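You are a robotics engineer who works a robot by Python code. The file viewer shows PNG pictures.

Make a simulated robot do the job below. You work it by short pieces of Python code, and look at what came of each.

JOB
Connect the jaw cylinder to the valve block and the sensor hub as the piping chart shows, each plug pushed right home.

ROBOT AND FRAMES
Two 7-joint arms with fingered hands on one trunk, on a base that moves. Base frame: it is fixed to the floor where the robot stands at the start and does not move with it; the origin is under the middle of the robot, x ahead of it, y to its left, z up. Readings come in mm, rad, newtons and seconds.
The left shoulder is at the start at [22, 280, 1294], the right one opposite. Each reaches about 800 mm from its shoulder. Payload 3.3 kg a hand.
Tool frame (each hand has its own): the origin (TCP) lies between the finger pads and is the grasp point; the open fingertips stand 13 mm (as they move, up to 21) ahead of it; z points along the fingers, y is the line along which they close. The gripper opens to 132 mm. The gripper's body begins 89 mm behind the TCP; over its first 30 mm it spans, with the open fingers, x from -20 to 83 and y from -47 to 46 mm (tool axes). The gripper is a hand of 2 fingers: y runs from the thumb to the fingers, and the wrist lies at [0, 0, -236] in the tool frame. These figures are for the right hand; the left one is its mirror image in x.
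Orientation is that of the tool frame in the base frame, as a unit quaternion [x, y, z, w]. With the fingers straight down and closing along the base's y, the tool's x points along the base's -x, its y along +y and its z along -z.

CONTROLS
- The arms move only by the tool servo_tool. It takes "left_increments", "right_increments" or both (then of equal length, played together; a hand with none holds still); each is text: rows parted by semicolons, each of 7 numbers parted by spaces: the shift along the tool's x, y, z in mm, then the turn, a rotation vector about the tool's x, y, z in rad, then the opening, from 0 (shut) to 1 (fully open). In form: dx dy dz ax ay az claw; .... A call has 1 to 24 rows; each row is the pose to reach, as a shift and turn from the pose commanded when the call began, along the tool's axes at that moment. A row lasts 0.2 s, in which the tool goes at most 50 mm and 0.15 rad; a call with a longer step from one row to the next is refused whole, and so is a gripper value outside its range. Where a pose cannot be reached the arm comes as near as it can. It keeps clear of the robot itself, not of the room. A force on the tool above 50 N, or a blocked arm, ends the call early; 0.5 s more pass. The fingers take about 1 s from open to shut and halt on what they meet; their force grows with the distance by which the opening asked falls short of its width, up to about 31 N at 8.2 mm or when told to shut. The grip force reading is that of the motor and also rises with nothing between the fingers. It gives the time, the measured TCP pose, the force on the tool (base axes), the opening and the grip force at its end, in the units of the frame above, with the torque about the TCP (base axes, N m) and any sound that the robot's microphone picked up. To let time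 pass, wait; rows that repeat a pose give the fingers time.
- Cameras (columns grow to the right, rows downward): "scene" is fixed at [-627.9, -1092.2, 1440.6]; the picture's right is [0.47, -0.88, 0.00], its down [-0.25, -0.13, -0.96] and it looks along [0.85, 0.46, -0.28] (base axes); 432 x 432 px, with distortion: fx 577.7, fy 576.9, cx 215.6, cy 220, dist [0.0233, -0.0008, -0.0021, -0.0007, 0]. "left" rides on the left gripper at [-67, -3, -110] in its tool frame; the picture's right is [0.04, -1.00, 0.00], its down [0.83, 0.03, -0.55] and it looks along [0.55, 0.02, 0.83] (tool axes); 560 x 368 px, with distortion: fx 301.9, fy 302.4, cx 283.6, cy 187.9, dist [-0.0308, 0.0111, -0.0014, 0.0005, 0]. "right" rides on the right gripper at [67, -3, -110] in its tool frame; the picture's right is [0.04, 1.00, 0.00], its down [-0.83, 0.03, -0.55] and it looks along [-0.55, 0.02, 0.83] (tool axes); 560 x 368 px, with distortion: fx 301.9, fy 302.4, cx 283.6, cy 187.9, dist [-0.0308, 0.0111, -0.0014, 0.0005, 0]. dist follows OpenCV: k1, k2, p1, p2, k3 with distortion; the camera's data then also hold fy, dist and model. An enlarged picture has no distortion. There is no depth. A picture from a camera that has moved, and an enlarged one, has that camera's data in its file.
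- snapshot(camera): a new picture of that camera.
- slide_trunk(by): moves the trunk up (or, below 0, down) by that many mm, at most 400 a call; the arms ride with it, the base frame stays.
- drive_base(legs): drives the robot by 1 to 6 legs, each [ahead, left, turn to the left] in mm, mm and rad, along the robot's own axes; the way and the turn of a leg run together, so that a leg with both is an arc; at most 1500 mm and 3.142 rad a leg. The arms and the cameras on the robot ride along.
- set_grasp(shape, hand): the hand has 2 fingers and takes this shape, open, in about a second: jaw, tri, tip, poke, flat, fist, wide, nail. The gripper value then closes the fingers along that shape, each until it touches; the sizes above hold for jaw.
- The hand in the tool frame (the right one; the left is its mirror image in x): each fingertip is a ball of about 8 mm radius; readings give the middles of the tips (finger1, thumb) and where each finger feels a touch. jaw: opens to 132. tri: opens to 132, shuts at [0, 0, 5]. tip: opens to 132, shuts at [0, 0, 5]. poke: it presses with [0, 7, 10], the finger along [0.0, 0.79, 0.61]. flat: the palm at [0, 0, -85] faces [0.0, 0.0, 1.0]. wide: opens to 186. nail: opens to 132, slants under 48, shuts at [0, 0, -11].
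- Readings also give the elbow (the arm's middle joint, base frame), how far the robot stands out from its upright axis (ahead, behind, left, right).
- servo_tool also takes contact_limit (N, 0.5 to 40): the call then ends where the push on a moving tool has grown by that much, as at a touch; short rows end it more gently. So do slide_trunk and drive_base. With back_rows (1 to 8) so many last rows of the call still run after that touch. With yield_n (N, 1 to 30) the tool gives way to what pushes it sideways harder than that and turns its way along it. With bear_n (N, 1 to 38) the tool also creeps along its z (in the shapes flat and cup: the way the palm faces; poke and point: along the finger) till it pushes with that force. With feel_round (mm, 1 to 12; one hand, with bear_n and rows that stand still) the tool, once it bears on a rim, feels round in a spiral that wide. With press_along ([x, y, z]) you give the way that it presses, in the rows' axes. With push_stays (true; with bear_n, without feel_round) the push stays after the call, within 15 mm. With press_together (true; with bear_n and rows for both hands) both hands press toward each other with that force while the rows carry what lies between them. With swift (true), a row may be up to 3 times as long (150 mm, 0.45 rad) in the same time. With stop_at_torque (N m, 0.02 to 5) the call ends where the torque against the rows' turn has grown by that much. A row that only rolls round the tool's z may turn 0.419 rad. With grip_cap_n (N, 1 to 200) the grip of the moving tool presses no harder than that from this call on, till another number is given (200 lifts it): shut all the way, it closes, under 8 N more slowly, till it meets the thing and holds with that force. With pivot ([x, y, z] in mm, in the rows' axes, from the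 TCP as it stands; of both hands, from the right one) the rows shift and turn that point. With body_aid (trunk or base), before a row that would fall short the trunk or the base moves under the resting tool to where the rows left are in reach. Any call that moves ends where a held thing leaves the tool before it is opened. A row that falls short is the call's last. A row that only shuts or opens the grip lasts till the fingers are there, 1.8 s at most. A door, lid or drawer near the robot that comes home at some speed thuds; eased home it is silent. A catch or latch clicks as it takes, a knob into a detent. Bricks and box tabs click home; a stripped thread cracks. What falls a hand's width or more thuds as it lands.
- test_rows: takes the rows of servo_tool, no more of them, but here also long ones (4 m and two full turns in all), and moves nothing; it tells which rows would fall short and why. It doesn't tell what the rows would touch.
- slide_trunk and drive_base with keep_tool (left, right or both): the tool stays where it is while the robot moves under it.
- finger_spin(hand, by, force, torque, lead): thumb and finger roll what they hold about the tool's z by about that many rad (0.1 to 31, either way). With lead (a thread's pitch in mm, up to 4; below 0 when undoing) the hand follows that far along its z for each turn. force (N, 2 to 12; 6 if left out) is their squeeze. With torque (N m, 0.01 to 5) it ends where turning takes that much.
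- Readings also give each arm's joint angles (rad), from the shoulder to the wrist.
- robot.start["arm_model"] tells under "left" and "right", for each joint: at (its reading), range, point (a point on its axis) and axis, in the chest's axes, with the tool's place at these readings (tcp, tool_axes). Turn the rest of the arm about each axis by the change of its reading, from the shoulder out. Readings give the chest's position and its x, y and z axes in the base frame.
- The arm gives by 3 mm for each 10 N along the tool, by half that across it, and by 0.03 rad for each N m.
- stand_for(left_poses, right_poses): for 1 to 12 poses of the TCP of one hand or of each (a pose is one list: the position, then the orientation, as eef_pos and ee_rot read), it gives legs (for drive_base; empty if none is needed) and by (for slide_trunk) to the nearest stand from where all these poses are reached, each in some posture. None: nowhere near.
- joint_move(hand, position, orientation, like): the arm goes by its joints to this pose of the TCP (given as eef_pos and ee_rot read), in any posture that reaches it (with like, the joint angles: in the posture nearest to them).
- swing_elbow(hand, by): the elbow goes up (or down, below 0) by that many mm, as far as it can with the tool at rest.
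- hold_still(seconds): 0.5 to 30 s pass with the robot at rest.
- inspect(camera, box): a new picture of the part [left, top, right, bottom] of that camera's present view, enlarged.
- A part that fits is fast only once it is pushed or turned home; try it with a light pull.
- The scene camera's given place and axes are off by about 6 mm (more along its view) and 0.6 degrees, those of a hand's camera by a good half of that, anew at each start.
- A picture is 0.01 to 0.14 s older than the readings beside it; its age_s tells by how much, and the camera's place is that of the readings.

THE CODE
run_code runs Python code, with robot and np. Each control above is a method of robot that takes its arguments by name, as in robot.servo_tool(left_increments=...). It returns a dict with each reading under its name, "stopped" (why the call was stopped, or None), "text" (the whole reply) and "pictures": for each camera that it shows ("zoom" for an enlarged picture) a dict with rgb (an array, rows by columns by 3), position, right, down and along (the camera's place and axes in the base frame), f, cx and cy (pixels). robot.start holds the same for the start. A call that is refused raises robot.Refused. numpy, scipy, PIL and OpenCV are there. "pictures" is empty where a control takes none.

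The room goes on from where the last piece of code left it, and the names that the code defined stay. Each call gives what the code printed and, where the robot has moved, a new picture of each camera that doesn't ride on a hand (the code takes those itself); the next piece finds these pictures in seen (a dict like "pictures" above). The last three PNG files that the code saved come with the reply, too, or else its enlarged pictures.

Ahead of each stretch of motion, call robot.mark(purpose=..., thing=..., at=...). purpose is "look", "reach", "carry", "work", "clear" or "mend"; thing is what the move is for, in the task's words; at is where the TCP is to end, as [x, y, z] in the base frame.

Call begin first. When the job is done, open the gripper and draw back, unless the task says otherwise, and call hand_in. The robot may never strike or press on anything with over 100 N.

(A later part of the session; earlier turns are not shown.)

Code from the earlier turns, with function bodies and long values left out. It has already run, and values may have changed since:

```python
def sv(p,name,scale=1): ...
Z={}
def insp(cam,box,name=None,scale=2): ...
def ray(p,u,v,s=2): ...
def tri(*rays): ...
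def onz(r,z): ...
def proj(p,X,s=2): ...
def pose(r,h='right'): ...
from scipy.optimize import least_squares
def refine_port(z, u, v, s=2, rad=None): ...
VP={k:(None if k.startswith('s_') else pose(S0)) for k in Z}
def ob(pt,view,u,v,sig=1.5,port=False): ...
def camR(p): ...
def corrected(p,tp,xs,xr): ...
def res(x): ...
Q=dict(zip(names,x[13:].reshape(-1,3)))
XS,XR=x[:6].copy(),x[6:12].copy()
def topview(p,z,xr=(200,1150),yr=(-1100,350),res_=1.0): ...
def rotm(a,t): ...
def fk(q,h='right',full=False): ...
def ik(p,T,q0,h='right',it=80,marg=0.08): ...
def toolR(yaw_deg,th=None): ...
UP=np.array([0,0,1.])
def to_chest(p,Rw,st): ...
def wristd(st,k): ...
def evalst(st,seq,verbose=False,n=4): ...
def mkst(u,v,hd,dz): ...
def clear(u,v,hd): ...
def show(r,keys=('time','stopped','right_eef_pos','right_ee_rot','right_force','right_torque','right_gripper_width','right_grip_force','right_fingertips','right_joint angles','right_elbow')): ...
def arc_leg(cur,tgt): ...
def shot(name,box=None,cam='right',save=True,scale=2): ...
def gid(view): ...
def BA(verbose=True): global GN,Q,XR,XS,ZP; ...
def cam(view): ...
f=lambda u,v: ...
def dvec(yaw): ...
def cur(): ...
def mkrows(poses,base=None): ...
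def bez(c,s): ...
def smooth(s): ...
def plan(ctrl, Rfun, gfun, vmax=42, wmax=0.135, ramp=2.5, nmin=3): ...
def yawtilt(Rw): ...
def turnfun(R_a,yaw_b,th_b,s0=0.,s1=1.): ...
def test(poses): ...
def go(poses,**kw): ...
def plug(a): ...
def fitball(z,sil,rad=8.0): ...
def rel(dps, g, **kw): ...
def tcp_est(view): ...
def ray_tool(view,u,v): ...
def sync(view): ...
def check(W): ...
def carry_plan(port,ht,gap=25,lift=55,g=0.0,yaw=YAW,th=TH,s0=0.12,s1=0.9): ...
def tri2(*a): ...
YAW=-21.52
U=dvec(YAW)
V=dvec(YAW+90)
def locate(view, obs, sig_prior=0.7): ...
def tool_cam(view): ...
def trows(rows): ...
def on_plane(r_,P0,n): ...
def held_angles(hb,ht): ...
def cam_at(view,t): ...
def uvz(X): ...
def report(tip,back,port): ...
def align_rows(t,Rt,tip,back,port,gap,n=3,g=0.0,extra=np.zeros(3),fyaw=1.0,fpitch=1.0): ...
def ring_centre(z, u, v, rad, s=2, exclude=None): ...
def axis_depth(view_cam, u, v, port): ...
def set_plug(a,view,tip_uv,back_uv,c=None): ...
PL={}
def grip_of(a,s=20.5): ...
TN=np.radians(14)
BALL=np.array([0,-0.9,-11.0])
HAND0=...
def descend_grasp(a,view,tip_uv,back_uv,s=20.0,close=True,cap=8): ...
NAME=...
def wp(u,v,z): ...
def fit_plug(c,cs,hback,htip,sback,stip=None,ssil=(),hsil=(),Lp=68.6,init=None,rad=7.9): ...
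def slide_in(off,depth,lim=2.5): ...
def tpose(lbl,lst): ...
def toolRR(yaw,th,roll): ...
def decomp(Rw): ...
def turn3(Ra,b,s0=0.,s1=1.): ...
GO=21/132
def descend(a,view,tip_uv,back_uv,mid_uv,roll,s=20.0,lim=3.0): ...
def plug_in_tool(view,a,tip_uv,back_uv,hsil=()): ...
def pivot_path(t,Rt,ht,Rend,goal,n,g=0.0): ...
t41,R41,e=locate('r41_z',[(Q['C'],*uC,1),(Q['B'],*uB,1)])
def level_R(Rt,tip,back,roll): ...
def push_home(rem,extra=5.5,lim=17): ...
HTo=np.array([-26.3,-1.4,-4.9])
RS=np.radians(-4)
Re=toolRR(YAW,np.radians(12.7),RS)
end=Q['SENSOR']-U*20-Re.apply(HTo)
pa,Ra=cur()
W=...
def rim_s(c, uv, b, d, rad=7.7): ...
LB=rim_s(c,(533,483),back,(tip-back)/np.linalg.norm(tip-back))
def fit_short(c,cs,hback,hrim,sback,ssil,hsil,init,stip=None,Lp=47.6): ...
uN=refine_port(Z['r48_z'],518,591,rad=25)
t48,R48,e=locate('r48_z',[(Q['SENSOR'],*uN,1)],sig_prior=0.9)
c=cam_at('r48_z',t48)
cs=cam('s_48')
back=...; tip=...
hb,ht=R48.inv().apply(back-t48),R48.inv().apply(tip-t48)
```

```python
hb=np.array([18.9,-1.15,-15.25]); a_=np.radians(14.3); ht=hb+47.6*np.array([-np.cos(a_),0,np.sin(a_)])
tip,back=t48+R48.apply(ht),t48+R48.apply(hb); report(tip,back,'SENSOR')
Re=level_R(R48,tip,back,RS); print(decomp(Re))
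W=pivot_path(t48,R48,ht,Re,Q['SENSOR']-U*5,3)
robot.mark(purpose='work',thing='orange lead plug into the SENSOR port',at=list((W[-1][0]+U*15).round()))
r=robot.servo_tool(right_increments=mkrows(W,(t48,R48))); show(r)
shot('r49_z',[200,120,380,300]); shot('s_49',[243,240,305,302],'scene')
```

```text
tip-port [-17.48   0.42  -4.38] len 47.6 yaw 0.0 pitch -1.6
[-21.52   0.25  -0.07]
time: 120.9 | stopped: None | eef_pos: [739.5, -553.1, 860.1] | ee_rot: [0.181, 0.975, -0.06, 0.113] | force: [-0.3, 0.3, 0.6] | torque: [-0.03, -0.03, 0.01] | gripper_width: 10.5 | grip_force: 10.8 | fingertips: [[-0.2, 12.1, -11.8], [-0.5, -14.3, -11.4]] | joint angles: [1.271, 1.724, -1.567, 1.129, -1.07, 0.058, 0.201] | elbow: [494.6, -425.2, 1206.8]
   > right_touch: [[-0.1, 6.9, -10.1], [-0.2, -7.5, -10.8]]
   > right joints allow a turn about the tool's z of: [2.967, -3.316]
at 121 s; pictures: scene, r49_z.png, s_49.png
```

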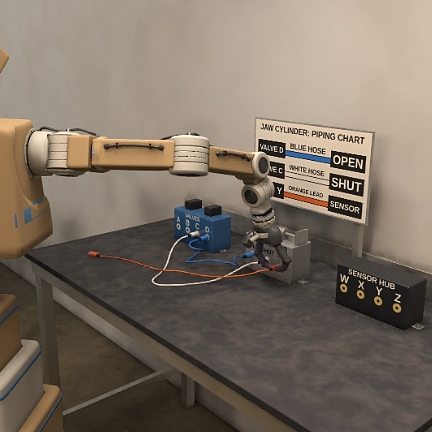

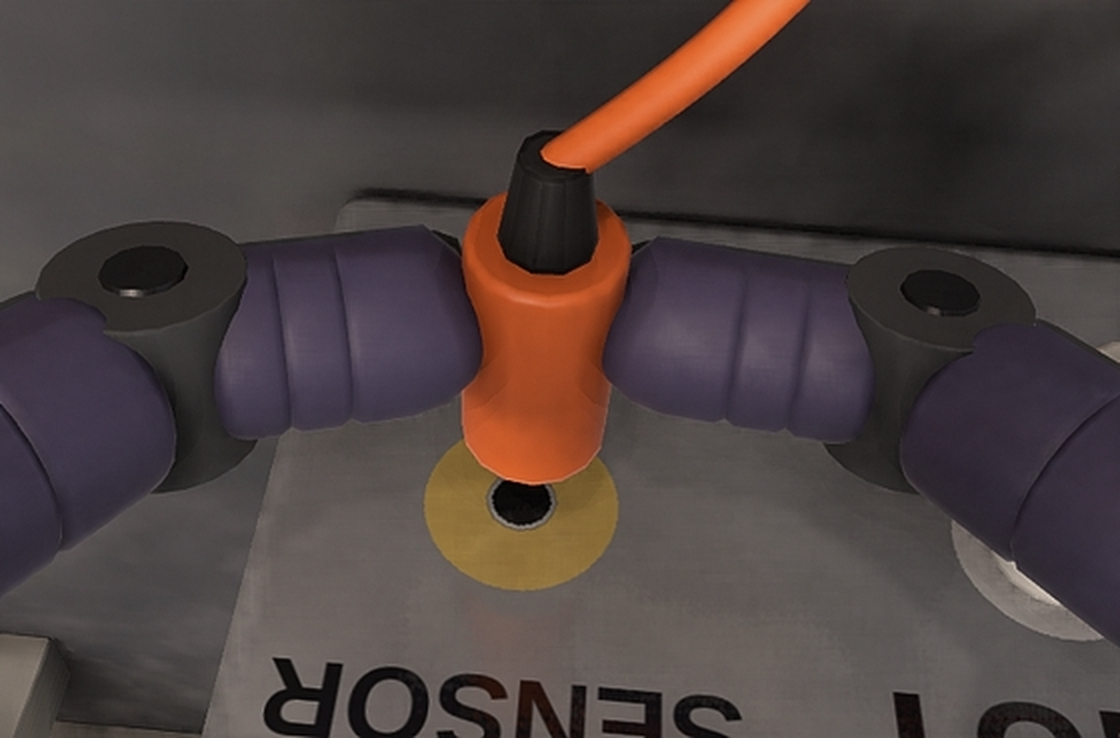

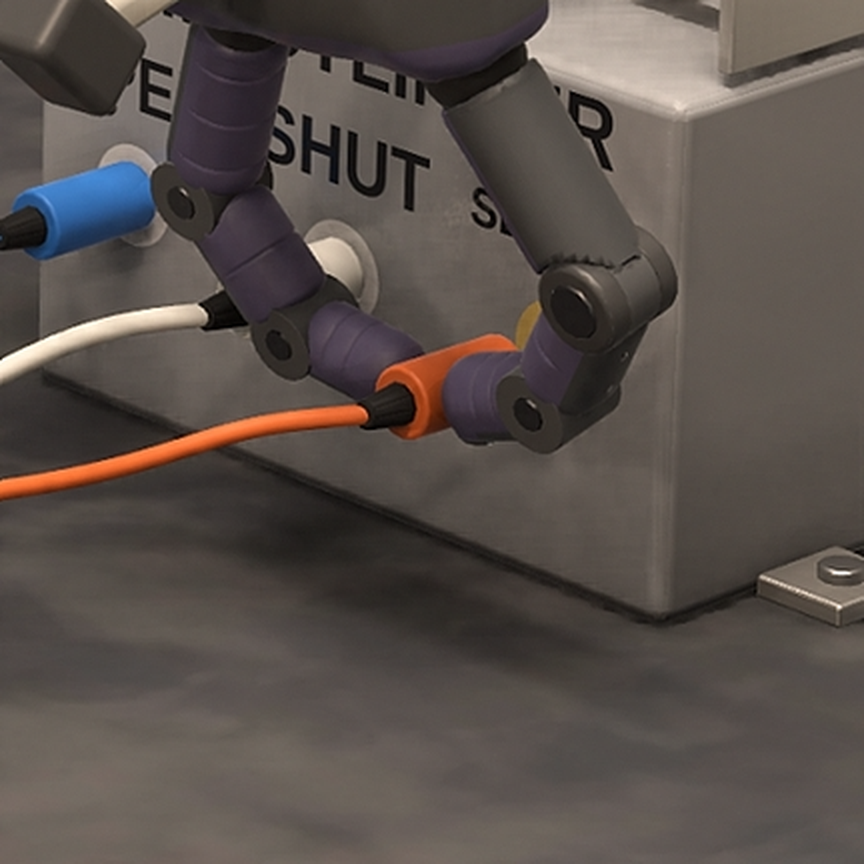

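```python
cs=cam('s_49')
def locate2(view,obs,cs,hpts,sig_prior=0.9):
    # TCP from ports in the hand picture and from held points seen by the scene camera
    c=corrected(Z[view],VP[view],XS,XR); pc,Rt=tcp_est(view); ps=(pc+VP[view][0])/2
    def f(t):
        c2=dict(c); c2['position']=c['position']+(t-pc)
        return np.r_[(t-ps)/sig_prior,np.concatenate([(proj(c2,X)-[u,v])/s for X,u,v,s in obs]+[(proj(cs,t+Rt.apply(X))-[u,v])/s for X,u,v,s in hpts])]
    s=least_squares(f,ps); return s.x,Rt,f(s.x)
t49,R49,e=locate2('r49_z',[(Q['SENSOR'],522,503,1.5)],cs,[(hb,364,413,2.5)]); print(t49,e,tcp_est('r49_z')[0])
report(t49+R49.apply(ht),t49+R49.apply(hb),'SENSOR')
c=cam_at('r49_z',t49)
tip,back=fit_short(c,cs,(550,155),(535,485),(364,413),[(393,364),(485,336),(420,437)],[(463,245),(632,250),(462,428),(606,430)],t49-U*22+UP*10)
report(tip,back,'SENSOR')
```

```text
[ 739.55 -553.44  860.35] [-0.18  0.4   0.49  0.04 -0.58 -0.4   1.79] [ 739.94 -554.5   859.7 ]
tip-port [-5.6   0.85 -0.33] len 47.6 yaw -0.1 pitch -0.2
fit residuals [ 0.8  1.3  0.4 -0.6  1.  -0.4 -0.8 -0.7 -0.8 -0.3  0.6  0.6]
tip-port [-5.78  0.71 -0.37] len 47.6 yaw -0.1 pitch -1.0
at 121 s; pictures: none, as the robot has not moved
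```

```python
r=slide_in(np.array([-5.7,0.8,-0.35]),4)
shot('r50_z',[200,120,380,300]); shot('s_50',[243,240,305,302],'scene')
```

```text
time: 122.2 | stopped: stopped in row 3 (right hand): the force on the tool changed by as much as was asked; the commanded pose now lies on the row's line, as far along as the tool got | eef_pos: [746.8, -557.0, 861.6] | ee_rot: [0.18, 0.975, -0.06, 0.115] | force: [0.7, -0.4, -0.4] | torque: [-0.02, -0.01, 0.01] | gripper_width: 10.5 | grip_force: 11.0 | fingertips: [[-0.2, 12.1, -11.8], [-0.5, -14.3, -11.4]] | joint angles: [1.264, 1.689, -1.552, 1.063, -1.079, 0.07, 0.171] | elbow: [504.6, -425.5, 1204.0]
   > right_touch: [[0.1, 6.5, -11.0], [-0.7, -7.6, -11.0]]
   > right joints allow a turn about the tool's z of: [2.793, -3.316]
   > stopped in row 3 (right hand): the force on the tool changed by as much as was asked; the commanded pose now lies on the row's line, as far along as the tool got
at 122 s; pictures: scene, r50_z.png, s_50.png
```

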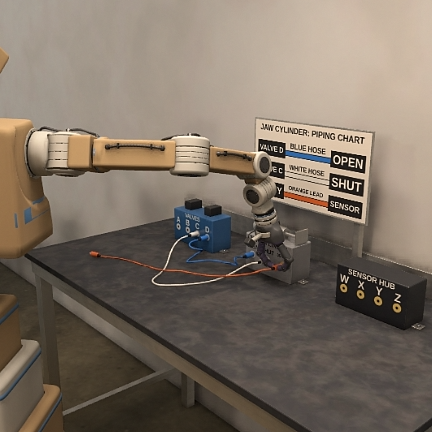

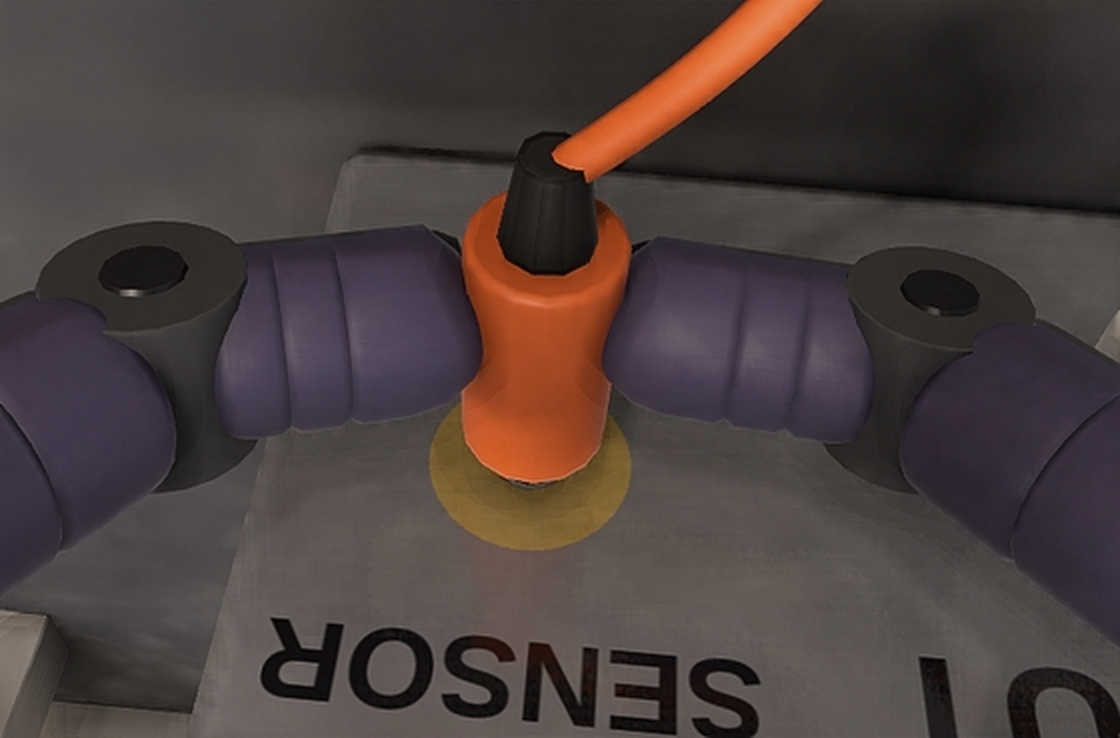

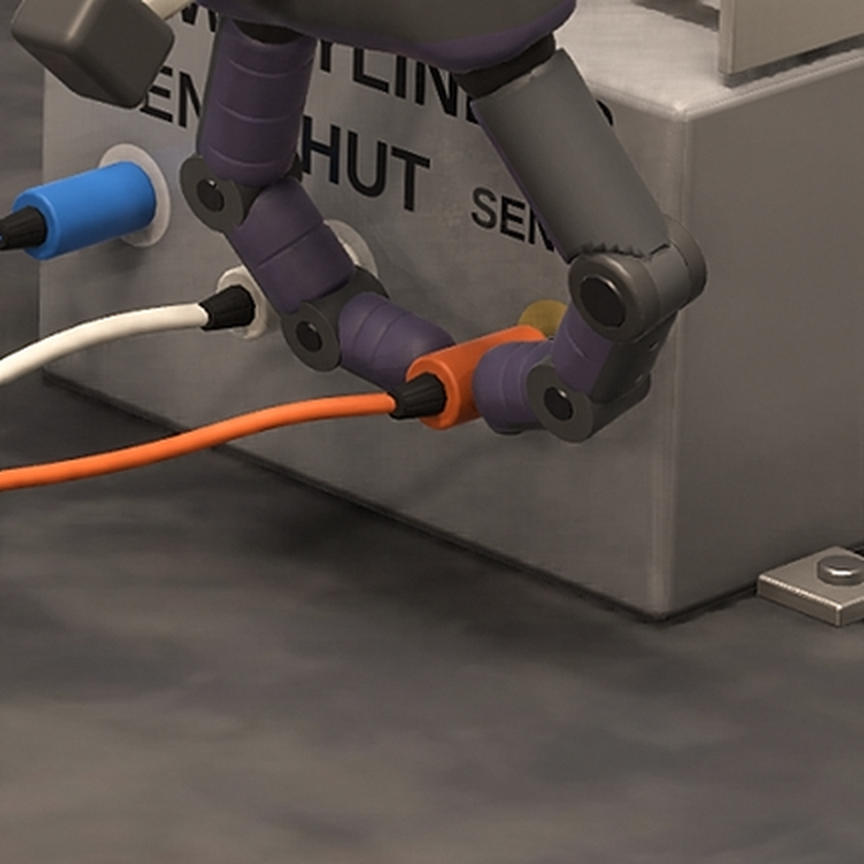

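```python
cs=cam('s_50'); dp=axis_depth(cs,395,404,'SENSOR'); print(dp)
t50,R50,e=locate2('r50_z',[(Q['SENSOR'],530.5,461,3)],cs,[(hb,395,404,2.5)]); print(t50,e,tcp_est('r50_z')[0])
report(t50+R50.apply(ht),t50+R50.apply(hb),'SENSOR')
```

```text
(np.float64(-44.77989014055247), array([-44.78,   0.36,   0.63]))
[ 746.83 -556.98  861.17] [-0.23  0.19 -0.29  0.07 -0.44 -0.16  0.42] [ 747.26 -557.3   861.26]
tip-port [2.43 0.27 0.59] len 47.6 yaw 0.1 pitch -0.0
at 122 s; pictures: none, as the robot has not moved
```

```python
r=robot.servo_tool(right_increments='0 0 0 0 0 0 0',grip_cap_n=200); show(r)
if r['right_grip_force']>22: r=push_home(6.5,extra=5.0)
shot('r51_z',[200,120,380,300]); shot('s_51',[243,240,305,302],'scene'); shot('s_51o',[65,222,137,294],'scene')
```

```text
time: 123.2 | stopped: None | eef_pos: [746.7, -557.2, 861.5] | ee_rot: [0.182, 0.975, -0.059, 0.114] | force: [0.8, -0.7, -1.0] | torque: [0.05, 0.01, -0.04] | gripper_width: 8.4 | grip_force: 31.0 | fingertips: [[-0.2, 12.1, -11.8], [0.3, -11.9, -12.2]] | joint angles: [1.264, 1.689, -1.552, 1.063, -1.079, 0.07, 0.171] | elbow: [504.6, -425.5, 1204.0]
   > right_mean force: [0.4, -0.07, -0.37]
   > right_touch: [[-1.0, 7.4, -9.1], [-1.6, -7.4, -11.3]]
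   > right joints allow a turn about the tool's z of: [2.793, -3.316]
time: 124.3 | stopped: None | eef_pos: [752.6, -559.5, 861.7] | ee_rot: [0.181, 0.975, -0.06, 0.111] | force: [-8.3, 4.8, -1.1] | torque: [-0.04, -0.09, 0.06] | gripper_width: 8.4 | grip_force: 30.7 | fingertips: [[-0.8, 11.5, -10.6], [-0.5, -11.5, -12.9]] | joint angles: [1.257, 1.641, -1.532, 0.967, -1.101, 0.084, 0.122] | elbow: [515.3, -418.7, 1199.0]
   > right_touch: [[-0.7, 6.9, -9.3], [-2.4, -7.0, -11.2]]
   > right joints allow a turn about the tool's z of: [2.793, -3.142]
push 9.5
at 124 s; pictures: scene, r51_z.png, s_51.png, s_51o.png
```

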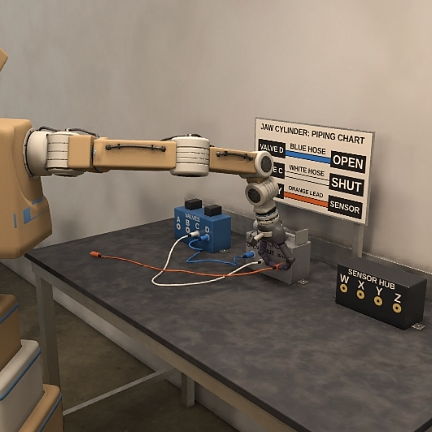

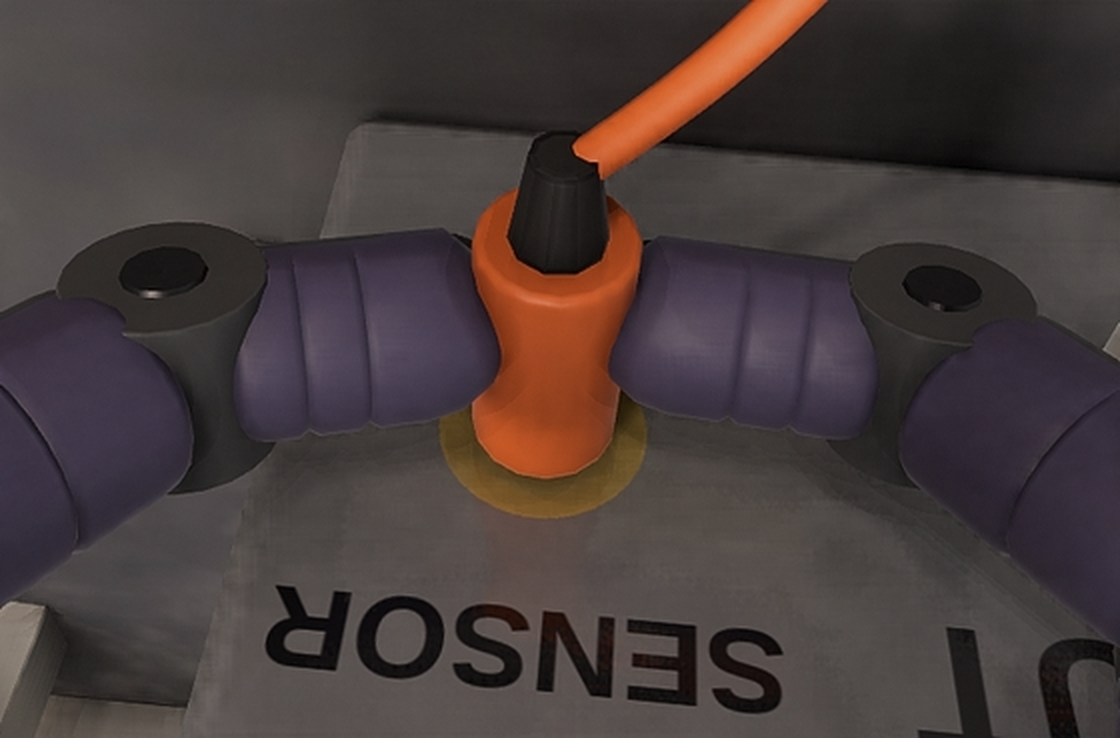

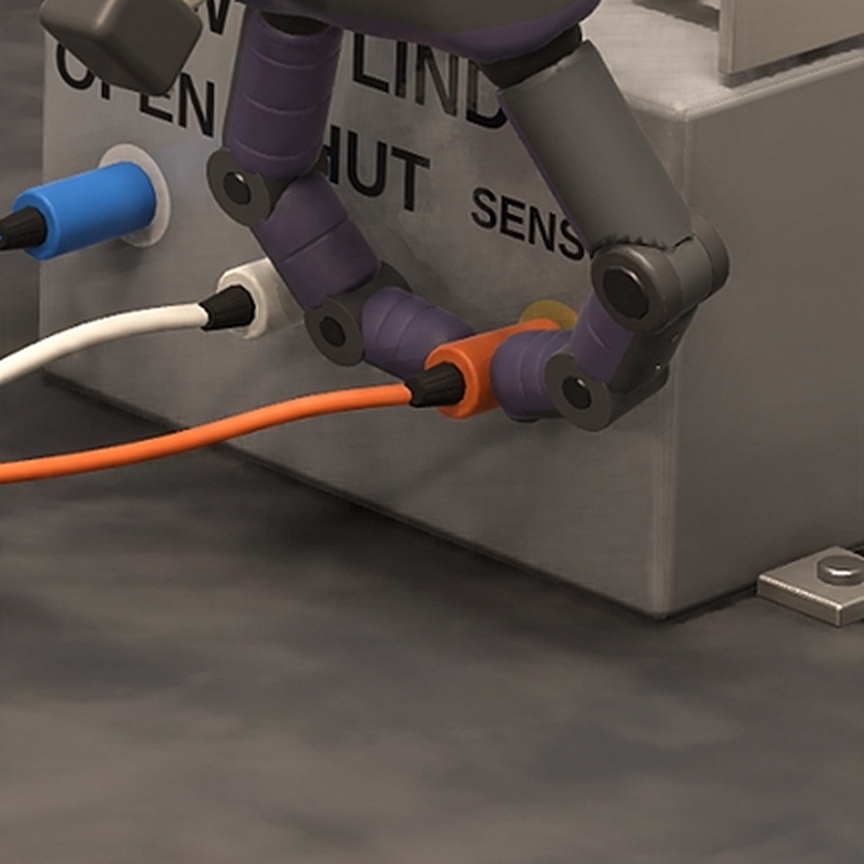

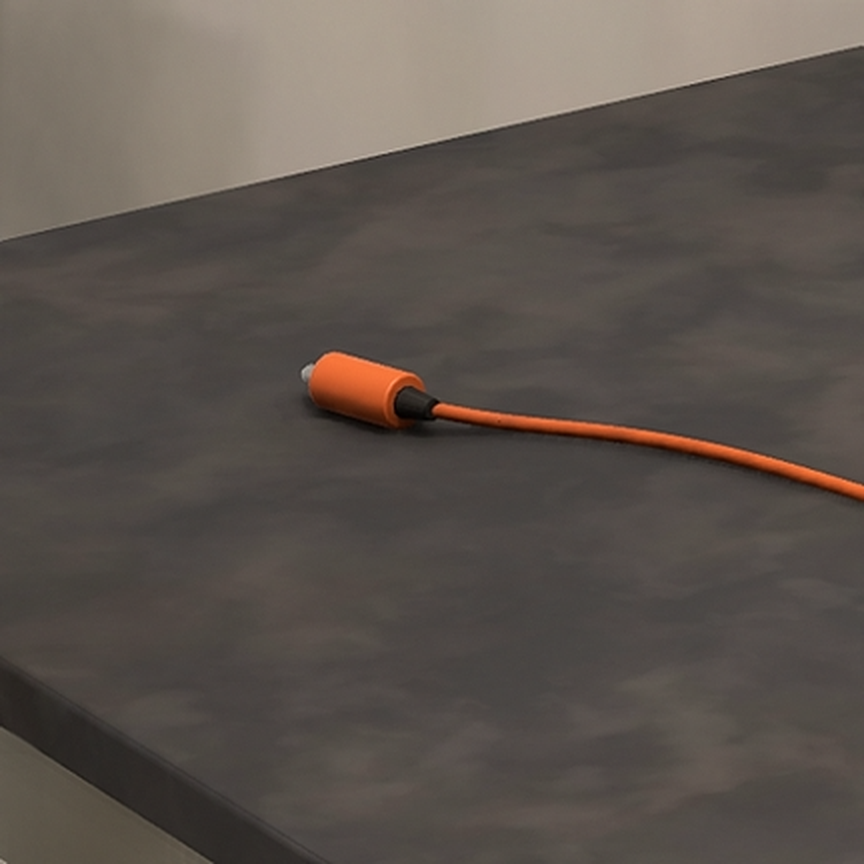

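```python
print(axis_depth(cam('s_51'),411,393,'SENSOR'))
r=rel([U*1.5,U*3],0.0,contact_limit=10); print('push',-np.array(r['right_force'])@U)
shot('r52_z',[200,120,380,300]); shot('s_52',[243,240,305,302],'scene')
```

```text
(np.float64(-39.83872454054035), array([-39.84,   0.86,   1.51]))
time: 125.0 | stopped: None | eef_pos: [754.1, -561.9, 860.4] | ee_rot: [0.181, 0.976, -0.06, 0.11] | force: [-12.3, 6.6, -1.8] | torque: [-0.06, -0.08, 0.07] | gripper_width: 8.4 | grip_force: 30.9 | fingertips: [[-0.8, 11.5, -10.6], [-0.5, -11.5, -12.9]] | joint angles: [1.255, 1.628, -1.529, 0.942, -1.105, 0.087, 0.113] | elbow: [522.6, -419.1, 1200.1]
   > right_touch: [[-1.3, 6.8, -9.4], [-0.8, -6.4, -11.1]]
   > right joints allow a turn about the tool's z of: [2.793, -3.142]
   > heard: snap
push 13.86361328949281
at 125 s; pictures: scene, r52_z.png, s_52.png
```

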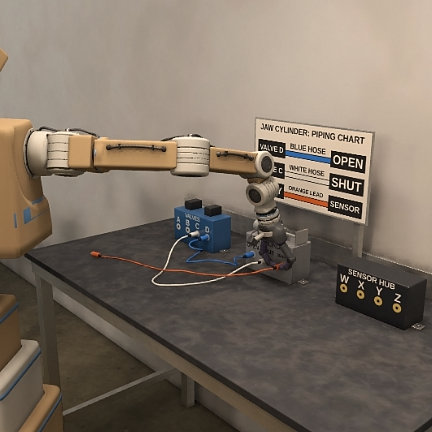

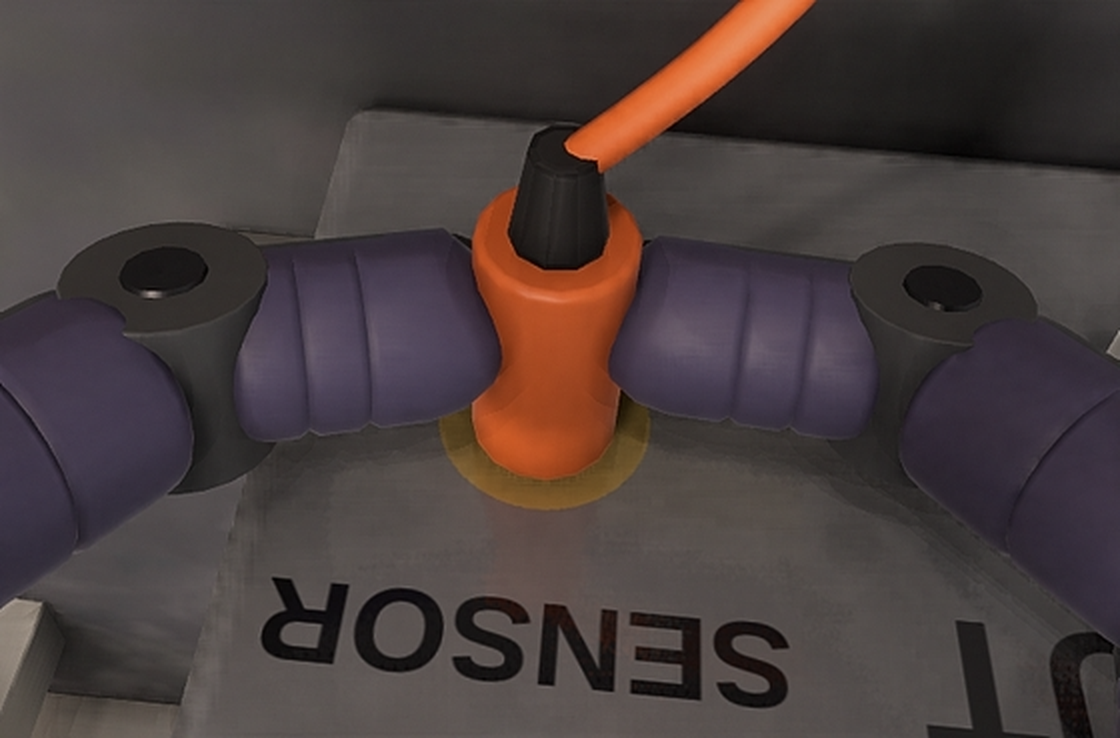

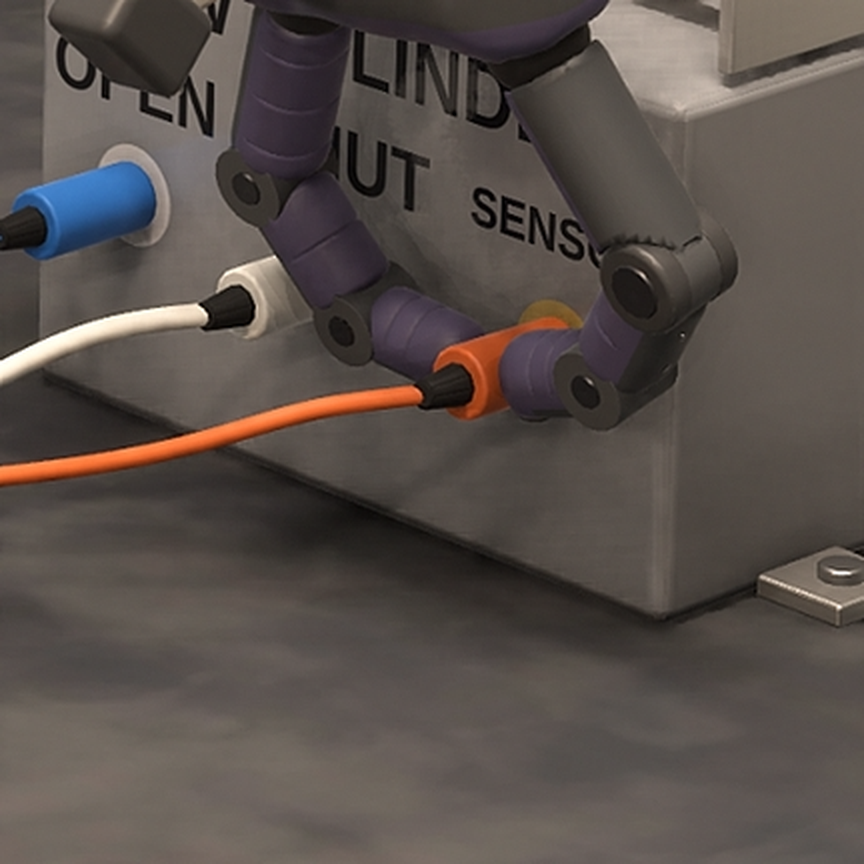

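```python
r=rel([-U*s for s in (3.2,6.4,8.0)],0.0); print('pull',np.array(r['right_force'])@U)
shot('r53_z',[200,120,380,300]); shot('s_53',[243,240,305,302],'scene'); shot('s_53o',[65,222,137,294],'scene')
```

```text
time: 125.7 | stopped: None | eef_pos: [753.7, -561.4, 860.5] | ee_rot: [0.18, 0.975, -0.059, 0.115] | force: [0.1, -1.9, -1.5] | torque: [0.0, 0.03, 0.0] | gripper_width: 8.1 | grip_force: 30.9 | fingertips: [[-0.8, 11.5, -10.6], [0.0, -11.6, -12.1]] | joint angles: [1.255, 1.655, -1.534, 0.991, -1.089, 0.086, 0.136] | elbow: [512.1, -422.2, 1200.6]
   > right_touch: [[-1.2, 7.7, -10.6], [-0.7, -6.5, -9.7]]
   > right joints allow a turn about the tool's z of: [2.793, -3.142]
pull 0.7899983224624482
at 126 s; pictures: scene, r53_z.png, s_53.png, s_53o.png
```

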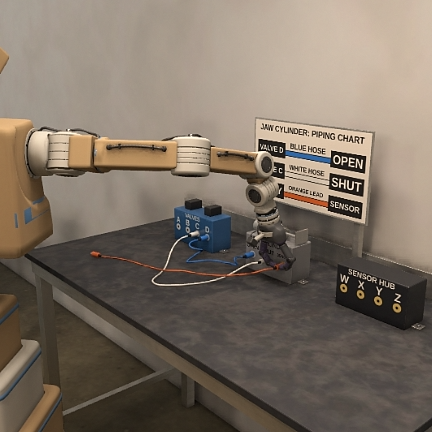

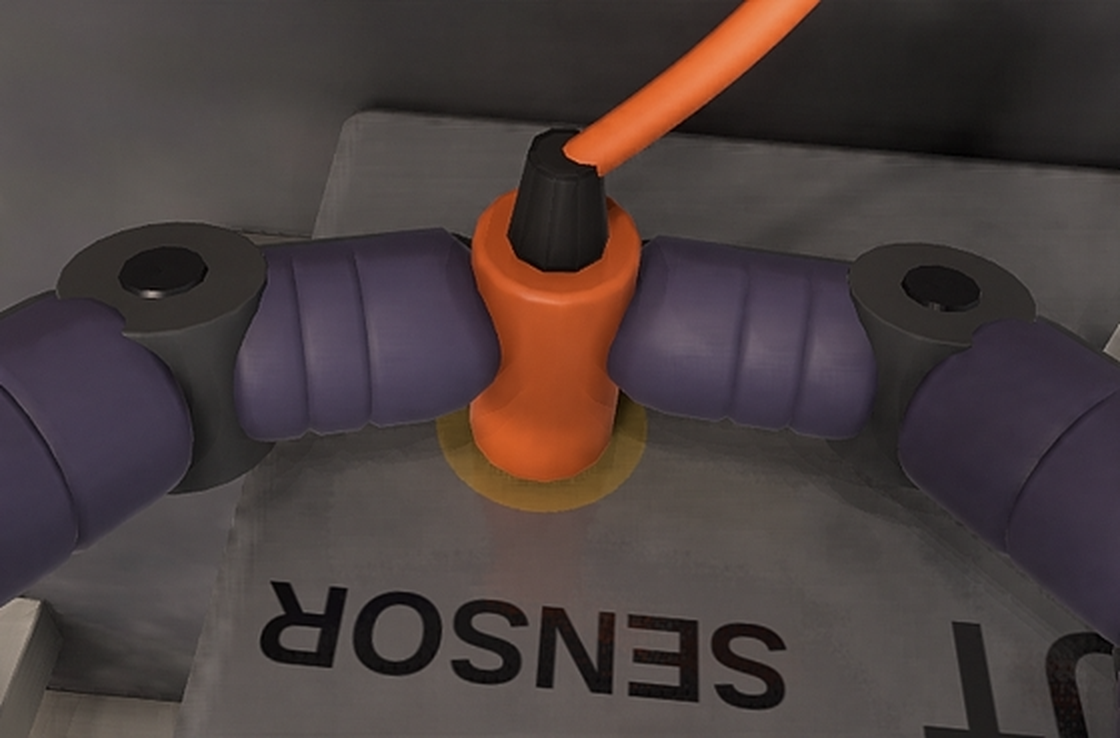

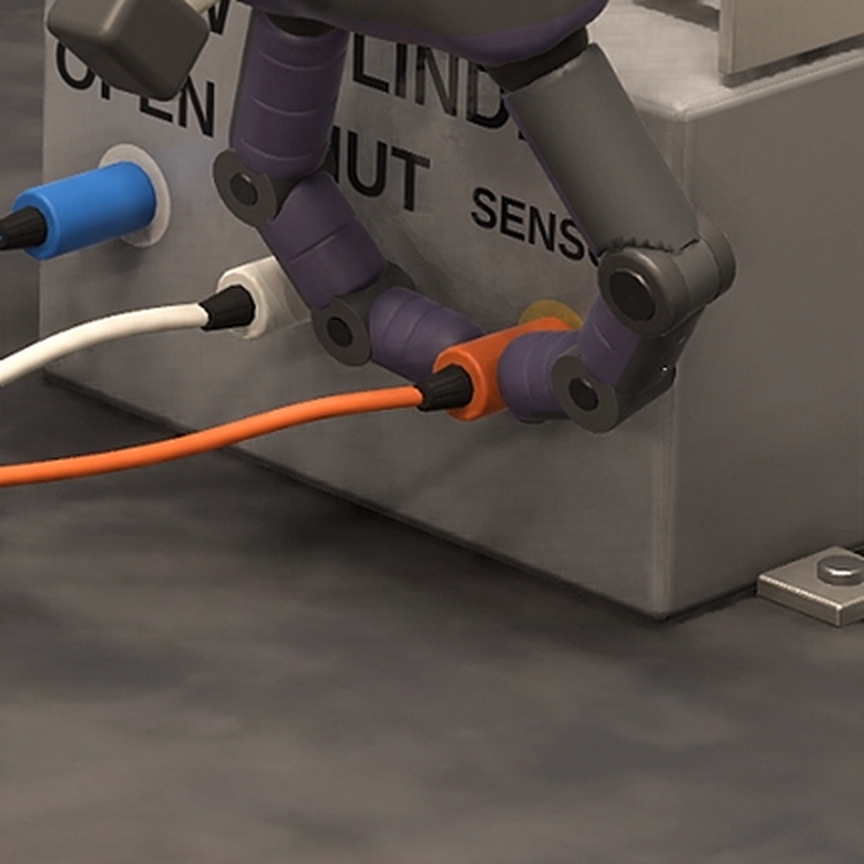

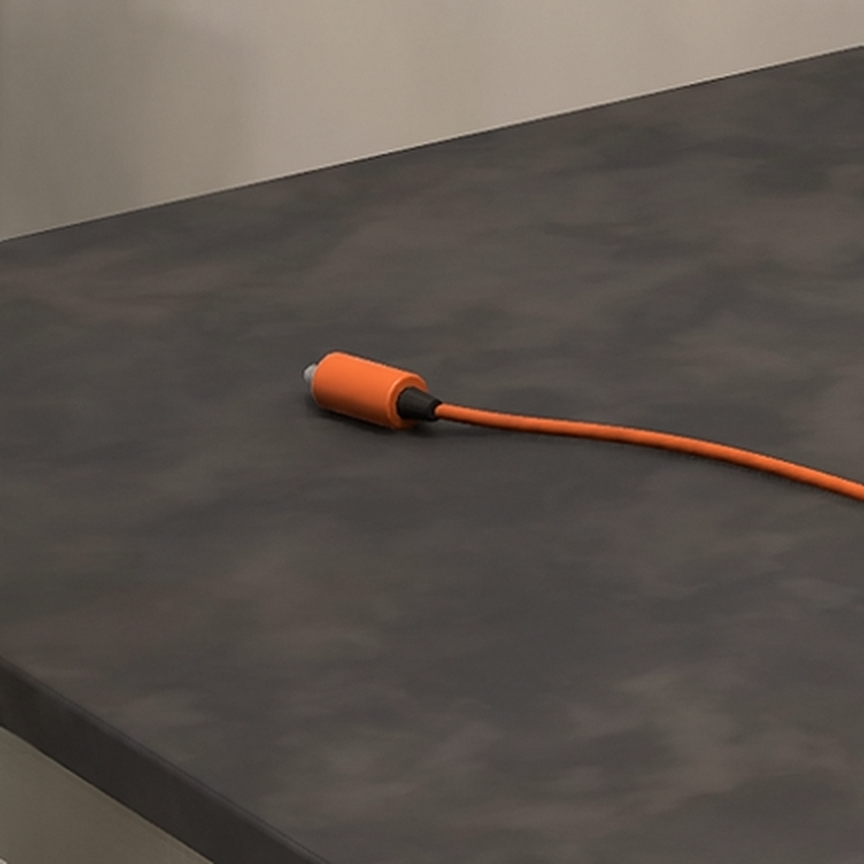

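```python
r=rel([-U*1.5,-U*2.5],0.0); print('pull',np.array(r['right_force'])@U)
shot('s_54',[243,240,305,302],'scene'); shot('r54_z',[200,120,380,300],save=False)
set_plug('o2','s_53o',(307,373),(436,409)); print(uvz(PL['o2'][1]))
gp,gy=grip_of('o2',20); Rg=toolRR(gy,TN,0); pre=gp-Rg.apply(BALL)+UP*28
pa,Ra=sync('r54_z'); pa=pa-U*2
W=plan([pa,pa+UP*85-U*10,pa+UP*60-U*110+V*40,wp(760,100,925),pre+UP*70+U*30-V*10,pre],turn3(Ra,(gy,TN,0),0.14,0.92),lambda s:GO,vmax=45); HANDPTS=HAND0; check(W[1:]); t=test(W)
for p,Rw,g in W: print(round(p@U),round(p@V),round(p[2]),round(yawtilt(Rw)[0]),end=' | ')
```

```text
time: 126.4 | stopped: None | eef_pos: [752.4, -560.1, 861.1] | ee_rot: [0.181, 0.975, -0.057, 0.116] | force: [7.3, -5.1, -1.0] | torque: [0.08, 0.08, -0.04] | gripper_width: 8.1 | grip_force: 30.6 | fingertips: [[-0.8, 11.5, -10.6], [0.0, -11.6, -12.1]] | joint angles: [1.255, 1.67, -1.534, 1.021, -1.084, 0.08, 0.15] | elbow: [510.5, -425.1, 1202.2]
   > right_touch: [[-1.4, 7.5, -10.3], [-1.4, -8.2, -10.8]]
   > right joints allow a turn about the tool's z of: [2.793, -3.142]
pull 8.66192642621984
o2 (array([687.74,  41.33, 828.68]), array([682.02,  -5.43, 828.68])) 47.1 83.0
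[636.47 245.13 828.68]
nearest to the faces 26.9 camera over table 91.3
19 rows: every row is in reach
right fingertips at the last pose, as now bent (base frame): [[668.0, 17.0, 856.0], [692.0, 14.0, 856.0]]
902 -244 873 -22 | 889 -236 897 -22 | 873 -221 909 -16 | 858 -201 916 -8 | 842 -175 920 -1 | 825 -143 922 6 | 808 -105 923 14 | 791 -66 922 21 | 775 -26 921 27 | 759 14 919 34 | 744 54 917 40 | 728 93 913 47 | 711 133 909 53 | 694 171 902 61 | 677 205 894 68 | 661 233 884 75 | 646 253 871 83 | 634 265 854 83 | 630 267 846 83 |
at 126 s; pictures: scene, s_54.png
```

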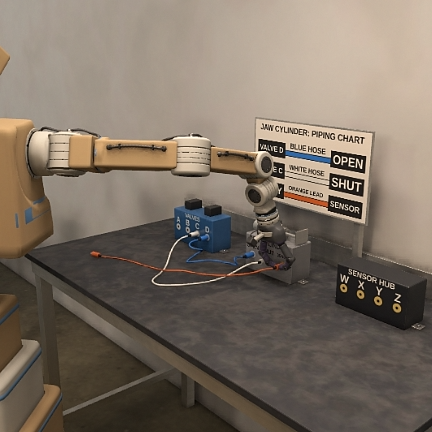

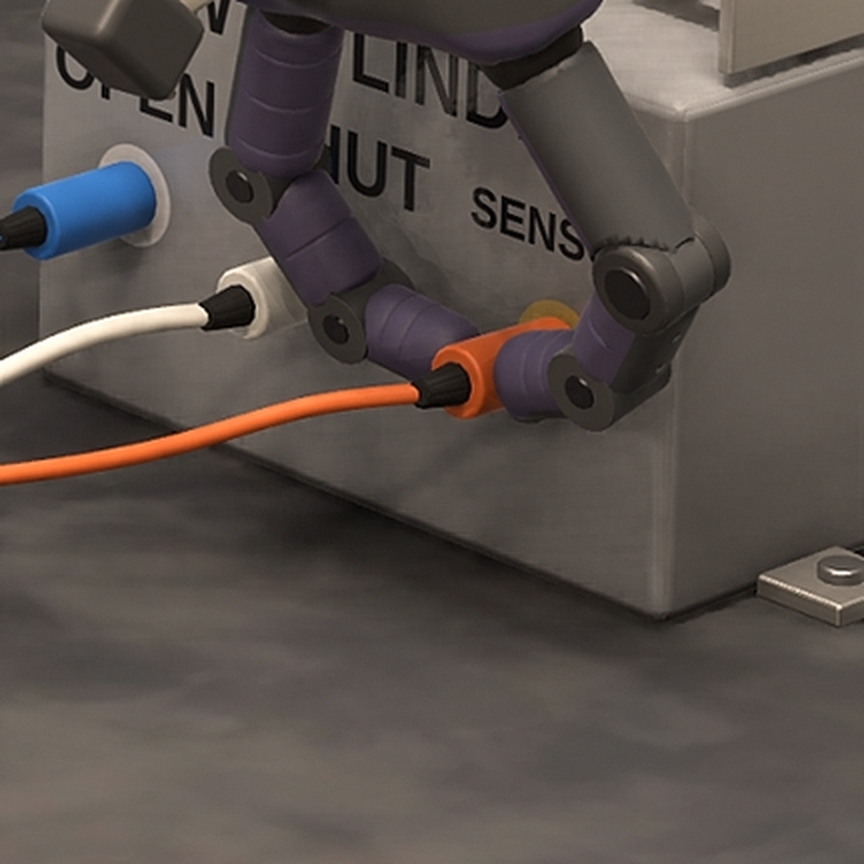

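```python
robot.mark(purpose='clear',thing='orange lead plug in the SENSOR port',at=list((pa+UP*30-U*15).round()))
r=robot.servo_tool(right_increments=trows([[0,0,0,0,0,0,GO]])); show(r)
robot.mark(purpose='reach',thing='second orange lead plug',at=list(pre.round()))
r=robot.servo_tool(right_increments=mkrows(W,(pa-U*1.5,Ra))); show(r); print(pre)
shot('r55_z',[190,70,420,260]); shot('s_55b',[243,240,305,302],'scene')
```

```text
time: 128.4 | stopped: None | eef_pos: [752.5, -560.2, 861.1] | ee_rot: [0.181, 0.975, -0.057, 0.116] | force: [0.5, -0.3, 0.4] | torque: [-0.02, 0.01, -0.01] | gripper_width: 21.5 | grip_force: 0.1 | fingertips: [[-0.4, 19.0, -11.2], [0.1, -19.1, -11.6]] | joint angles: [1.251, 1.658, -1.532, 0.998, -1.086, 0.087, 0.14] | elbow: [513.5, -423.0, 1201.7]
   > right_mean force: [0.11, -0.31, -0.21]
   > right joints allow a turn about the tool's z of: [2.793, -3.142]
time: 133.3 | stopped: None | eef_pos: [683.7, 16.6, 845.0] | ee_rot: [-0.659, 0.743, 0.08, 0.091] | force: [0.9, -0.6, -1.5] | torque: [-0.03, 0.01, -0.05] | gripper_width: 21.9 | grip_force: 0.0 | fingertips: [[-0.4, 19.0, -11.2], [0.1, -19.1, -11.6]] | joint angles: [1.436, 0.838, -1.63, 2.093, -1.223, -0.218, 0.127] | elbow: [674.8, -257.4, 1167.9]
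   > right joints allow a turn about the tool's z of: [2.793, -3.142]
[683.87  17.13 846.01]
at 133 s; pictures: scene, r55_z.png, s_55b.png
```

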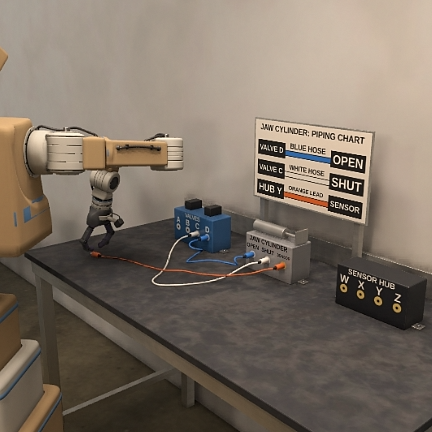

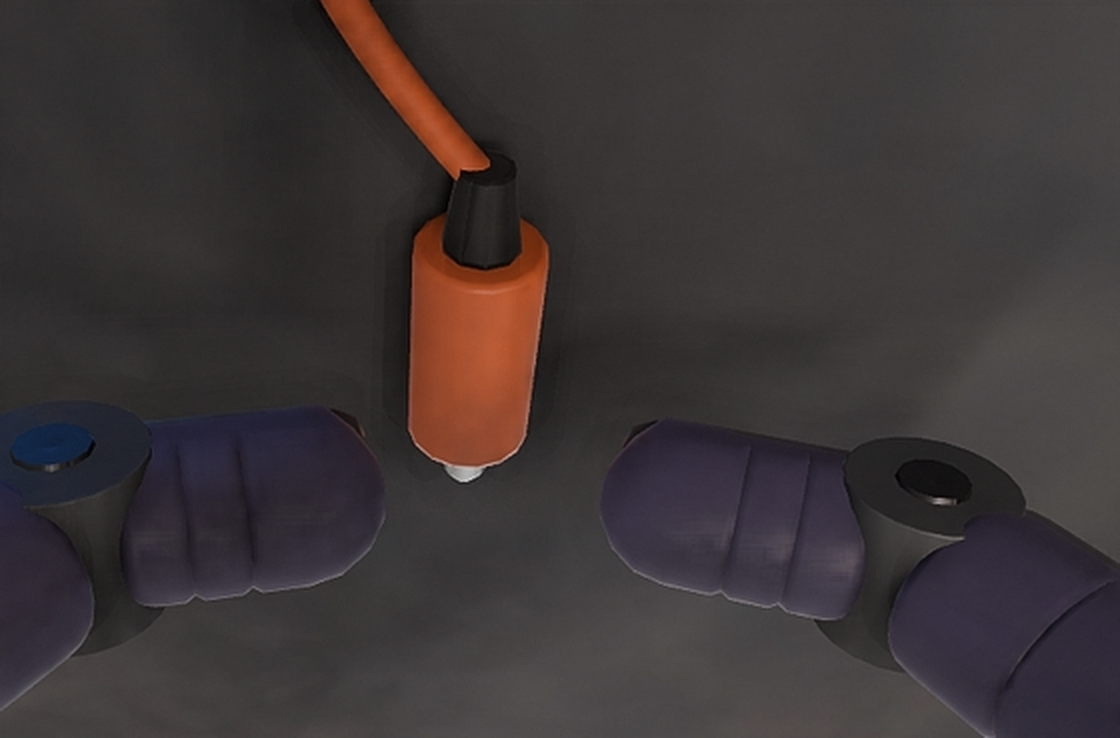

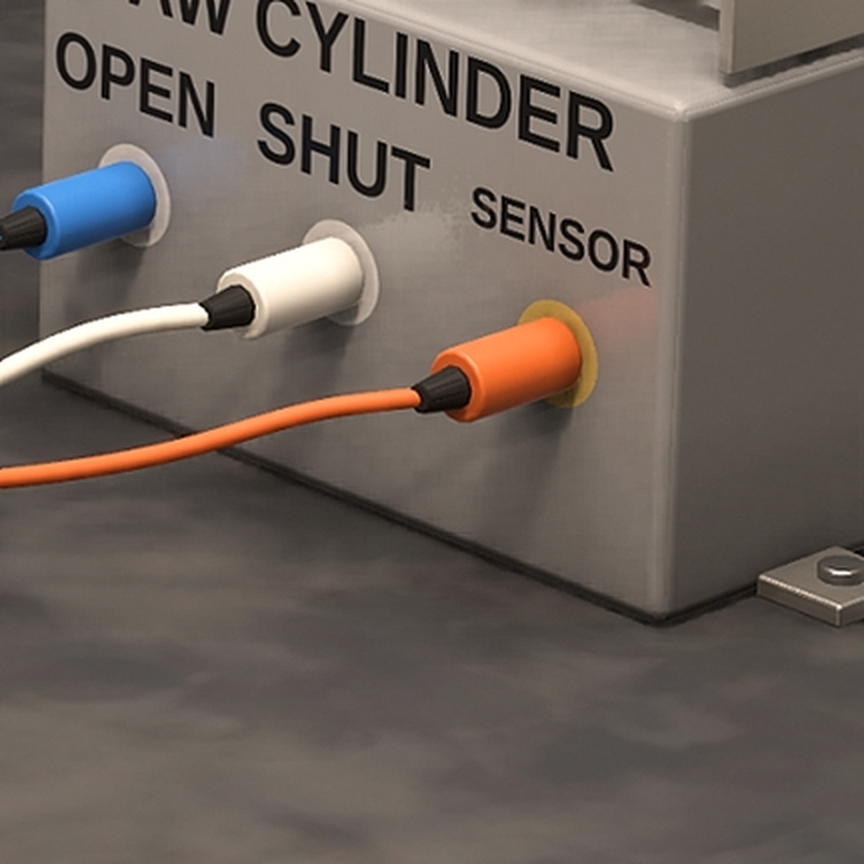

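```python
NAME['o2']='second orange lead plug'
r=descend('o2','r55_z',(465,473),(488,170),(492.5,502),0.0)
if r['stopped'] and 'force' in r['stopped']:
    r=robot.servo_tool(right_increments='0 0 0 0 0 0 0',grip_cap_n=11); show(r)
shot('r56_z',[200,120,380,300])
print(r['robot x, y, heading'], uvz(Q['Y']))
```

```text
o2 (array([688.93,  40.62, 828.68]), array([682.63,  -5.81, 828.68])) 46.9 82.3
mid of tips [  0.    -0.49 -12.36]
shift [ 5.84 -1.71 25.3 ] turn -0.9
time: 135.6 | stopped: stopped in row 8 (right hand): the force on the tool changed by as much as was asked; the commanded pose now lies on the row's line, as far along as the tool got | eef_pos: [684.6, 17.0, 817.6] | ee_rot: [-0.652, 0.748, 0.079, 0.091] | force: [-0.1, 0.2, 2.6] | torque: [-0.02, 0.01, -0.02] | gripper_width: 21.2 | grip_force: 0.0 | fingertips: [[1.0, 18.1, -11.1], [0.1, -19.1, -11.6]] | joint angles: [1.395, 0.824, -1.681, 2.042, -1.152, -0.267, 0.084] | elbow: [674.4, -250.8, 1155.1]
   > right_touch: [[5.4, 13.0, -3.5], [5.5, -13.1, -3.9]]
   > right joints allow a turn about the tool's z of: [2.967, -3.142]
   > stopped in row 8 (right hand): the force on the tool changed by as much as was asked; the commanded pose now lies on the row's line, as far along as the tool got
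planned [685.17  16.54 819.01]
time: 136.3 | stopped: None | eef_pos: [685.0, 16.8, 817.5] | ee_rot: [-0.652, 0.748, 0.079, 0.091] | force: [-0.2, -0.6, 1.8] | torque: [-0.02, 0.01, -0.01] | gripper_width: 12.2 | grip_force: 9.7 | fingertips: [[0.4, 14.4, -10.4], [-0.4, -15.1, -11.2]] | joint angles: [1.396, 0.827, -1.681, 2.042, -1.152, -0.267, 0.084] | elbow: [673.4, -254.9, 1156.9]
   > right_mean force: [-0.84, -0.11, 2.58]
   > right_touch: [[1.6, 8.7, -7.6], [2.3, -7.7, -7.2]]
   > right joints allow a turn about the tool's z of: [2.967, -3.142]
[278.1, 104.2, 0.379] [ 922.36 -549.97  870.68]
at 136 s; pictures: scene, r56_z.png
```

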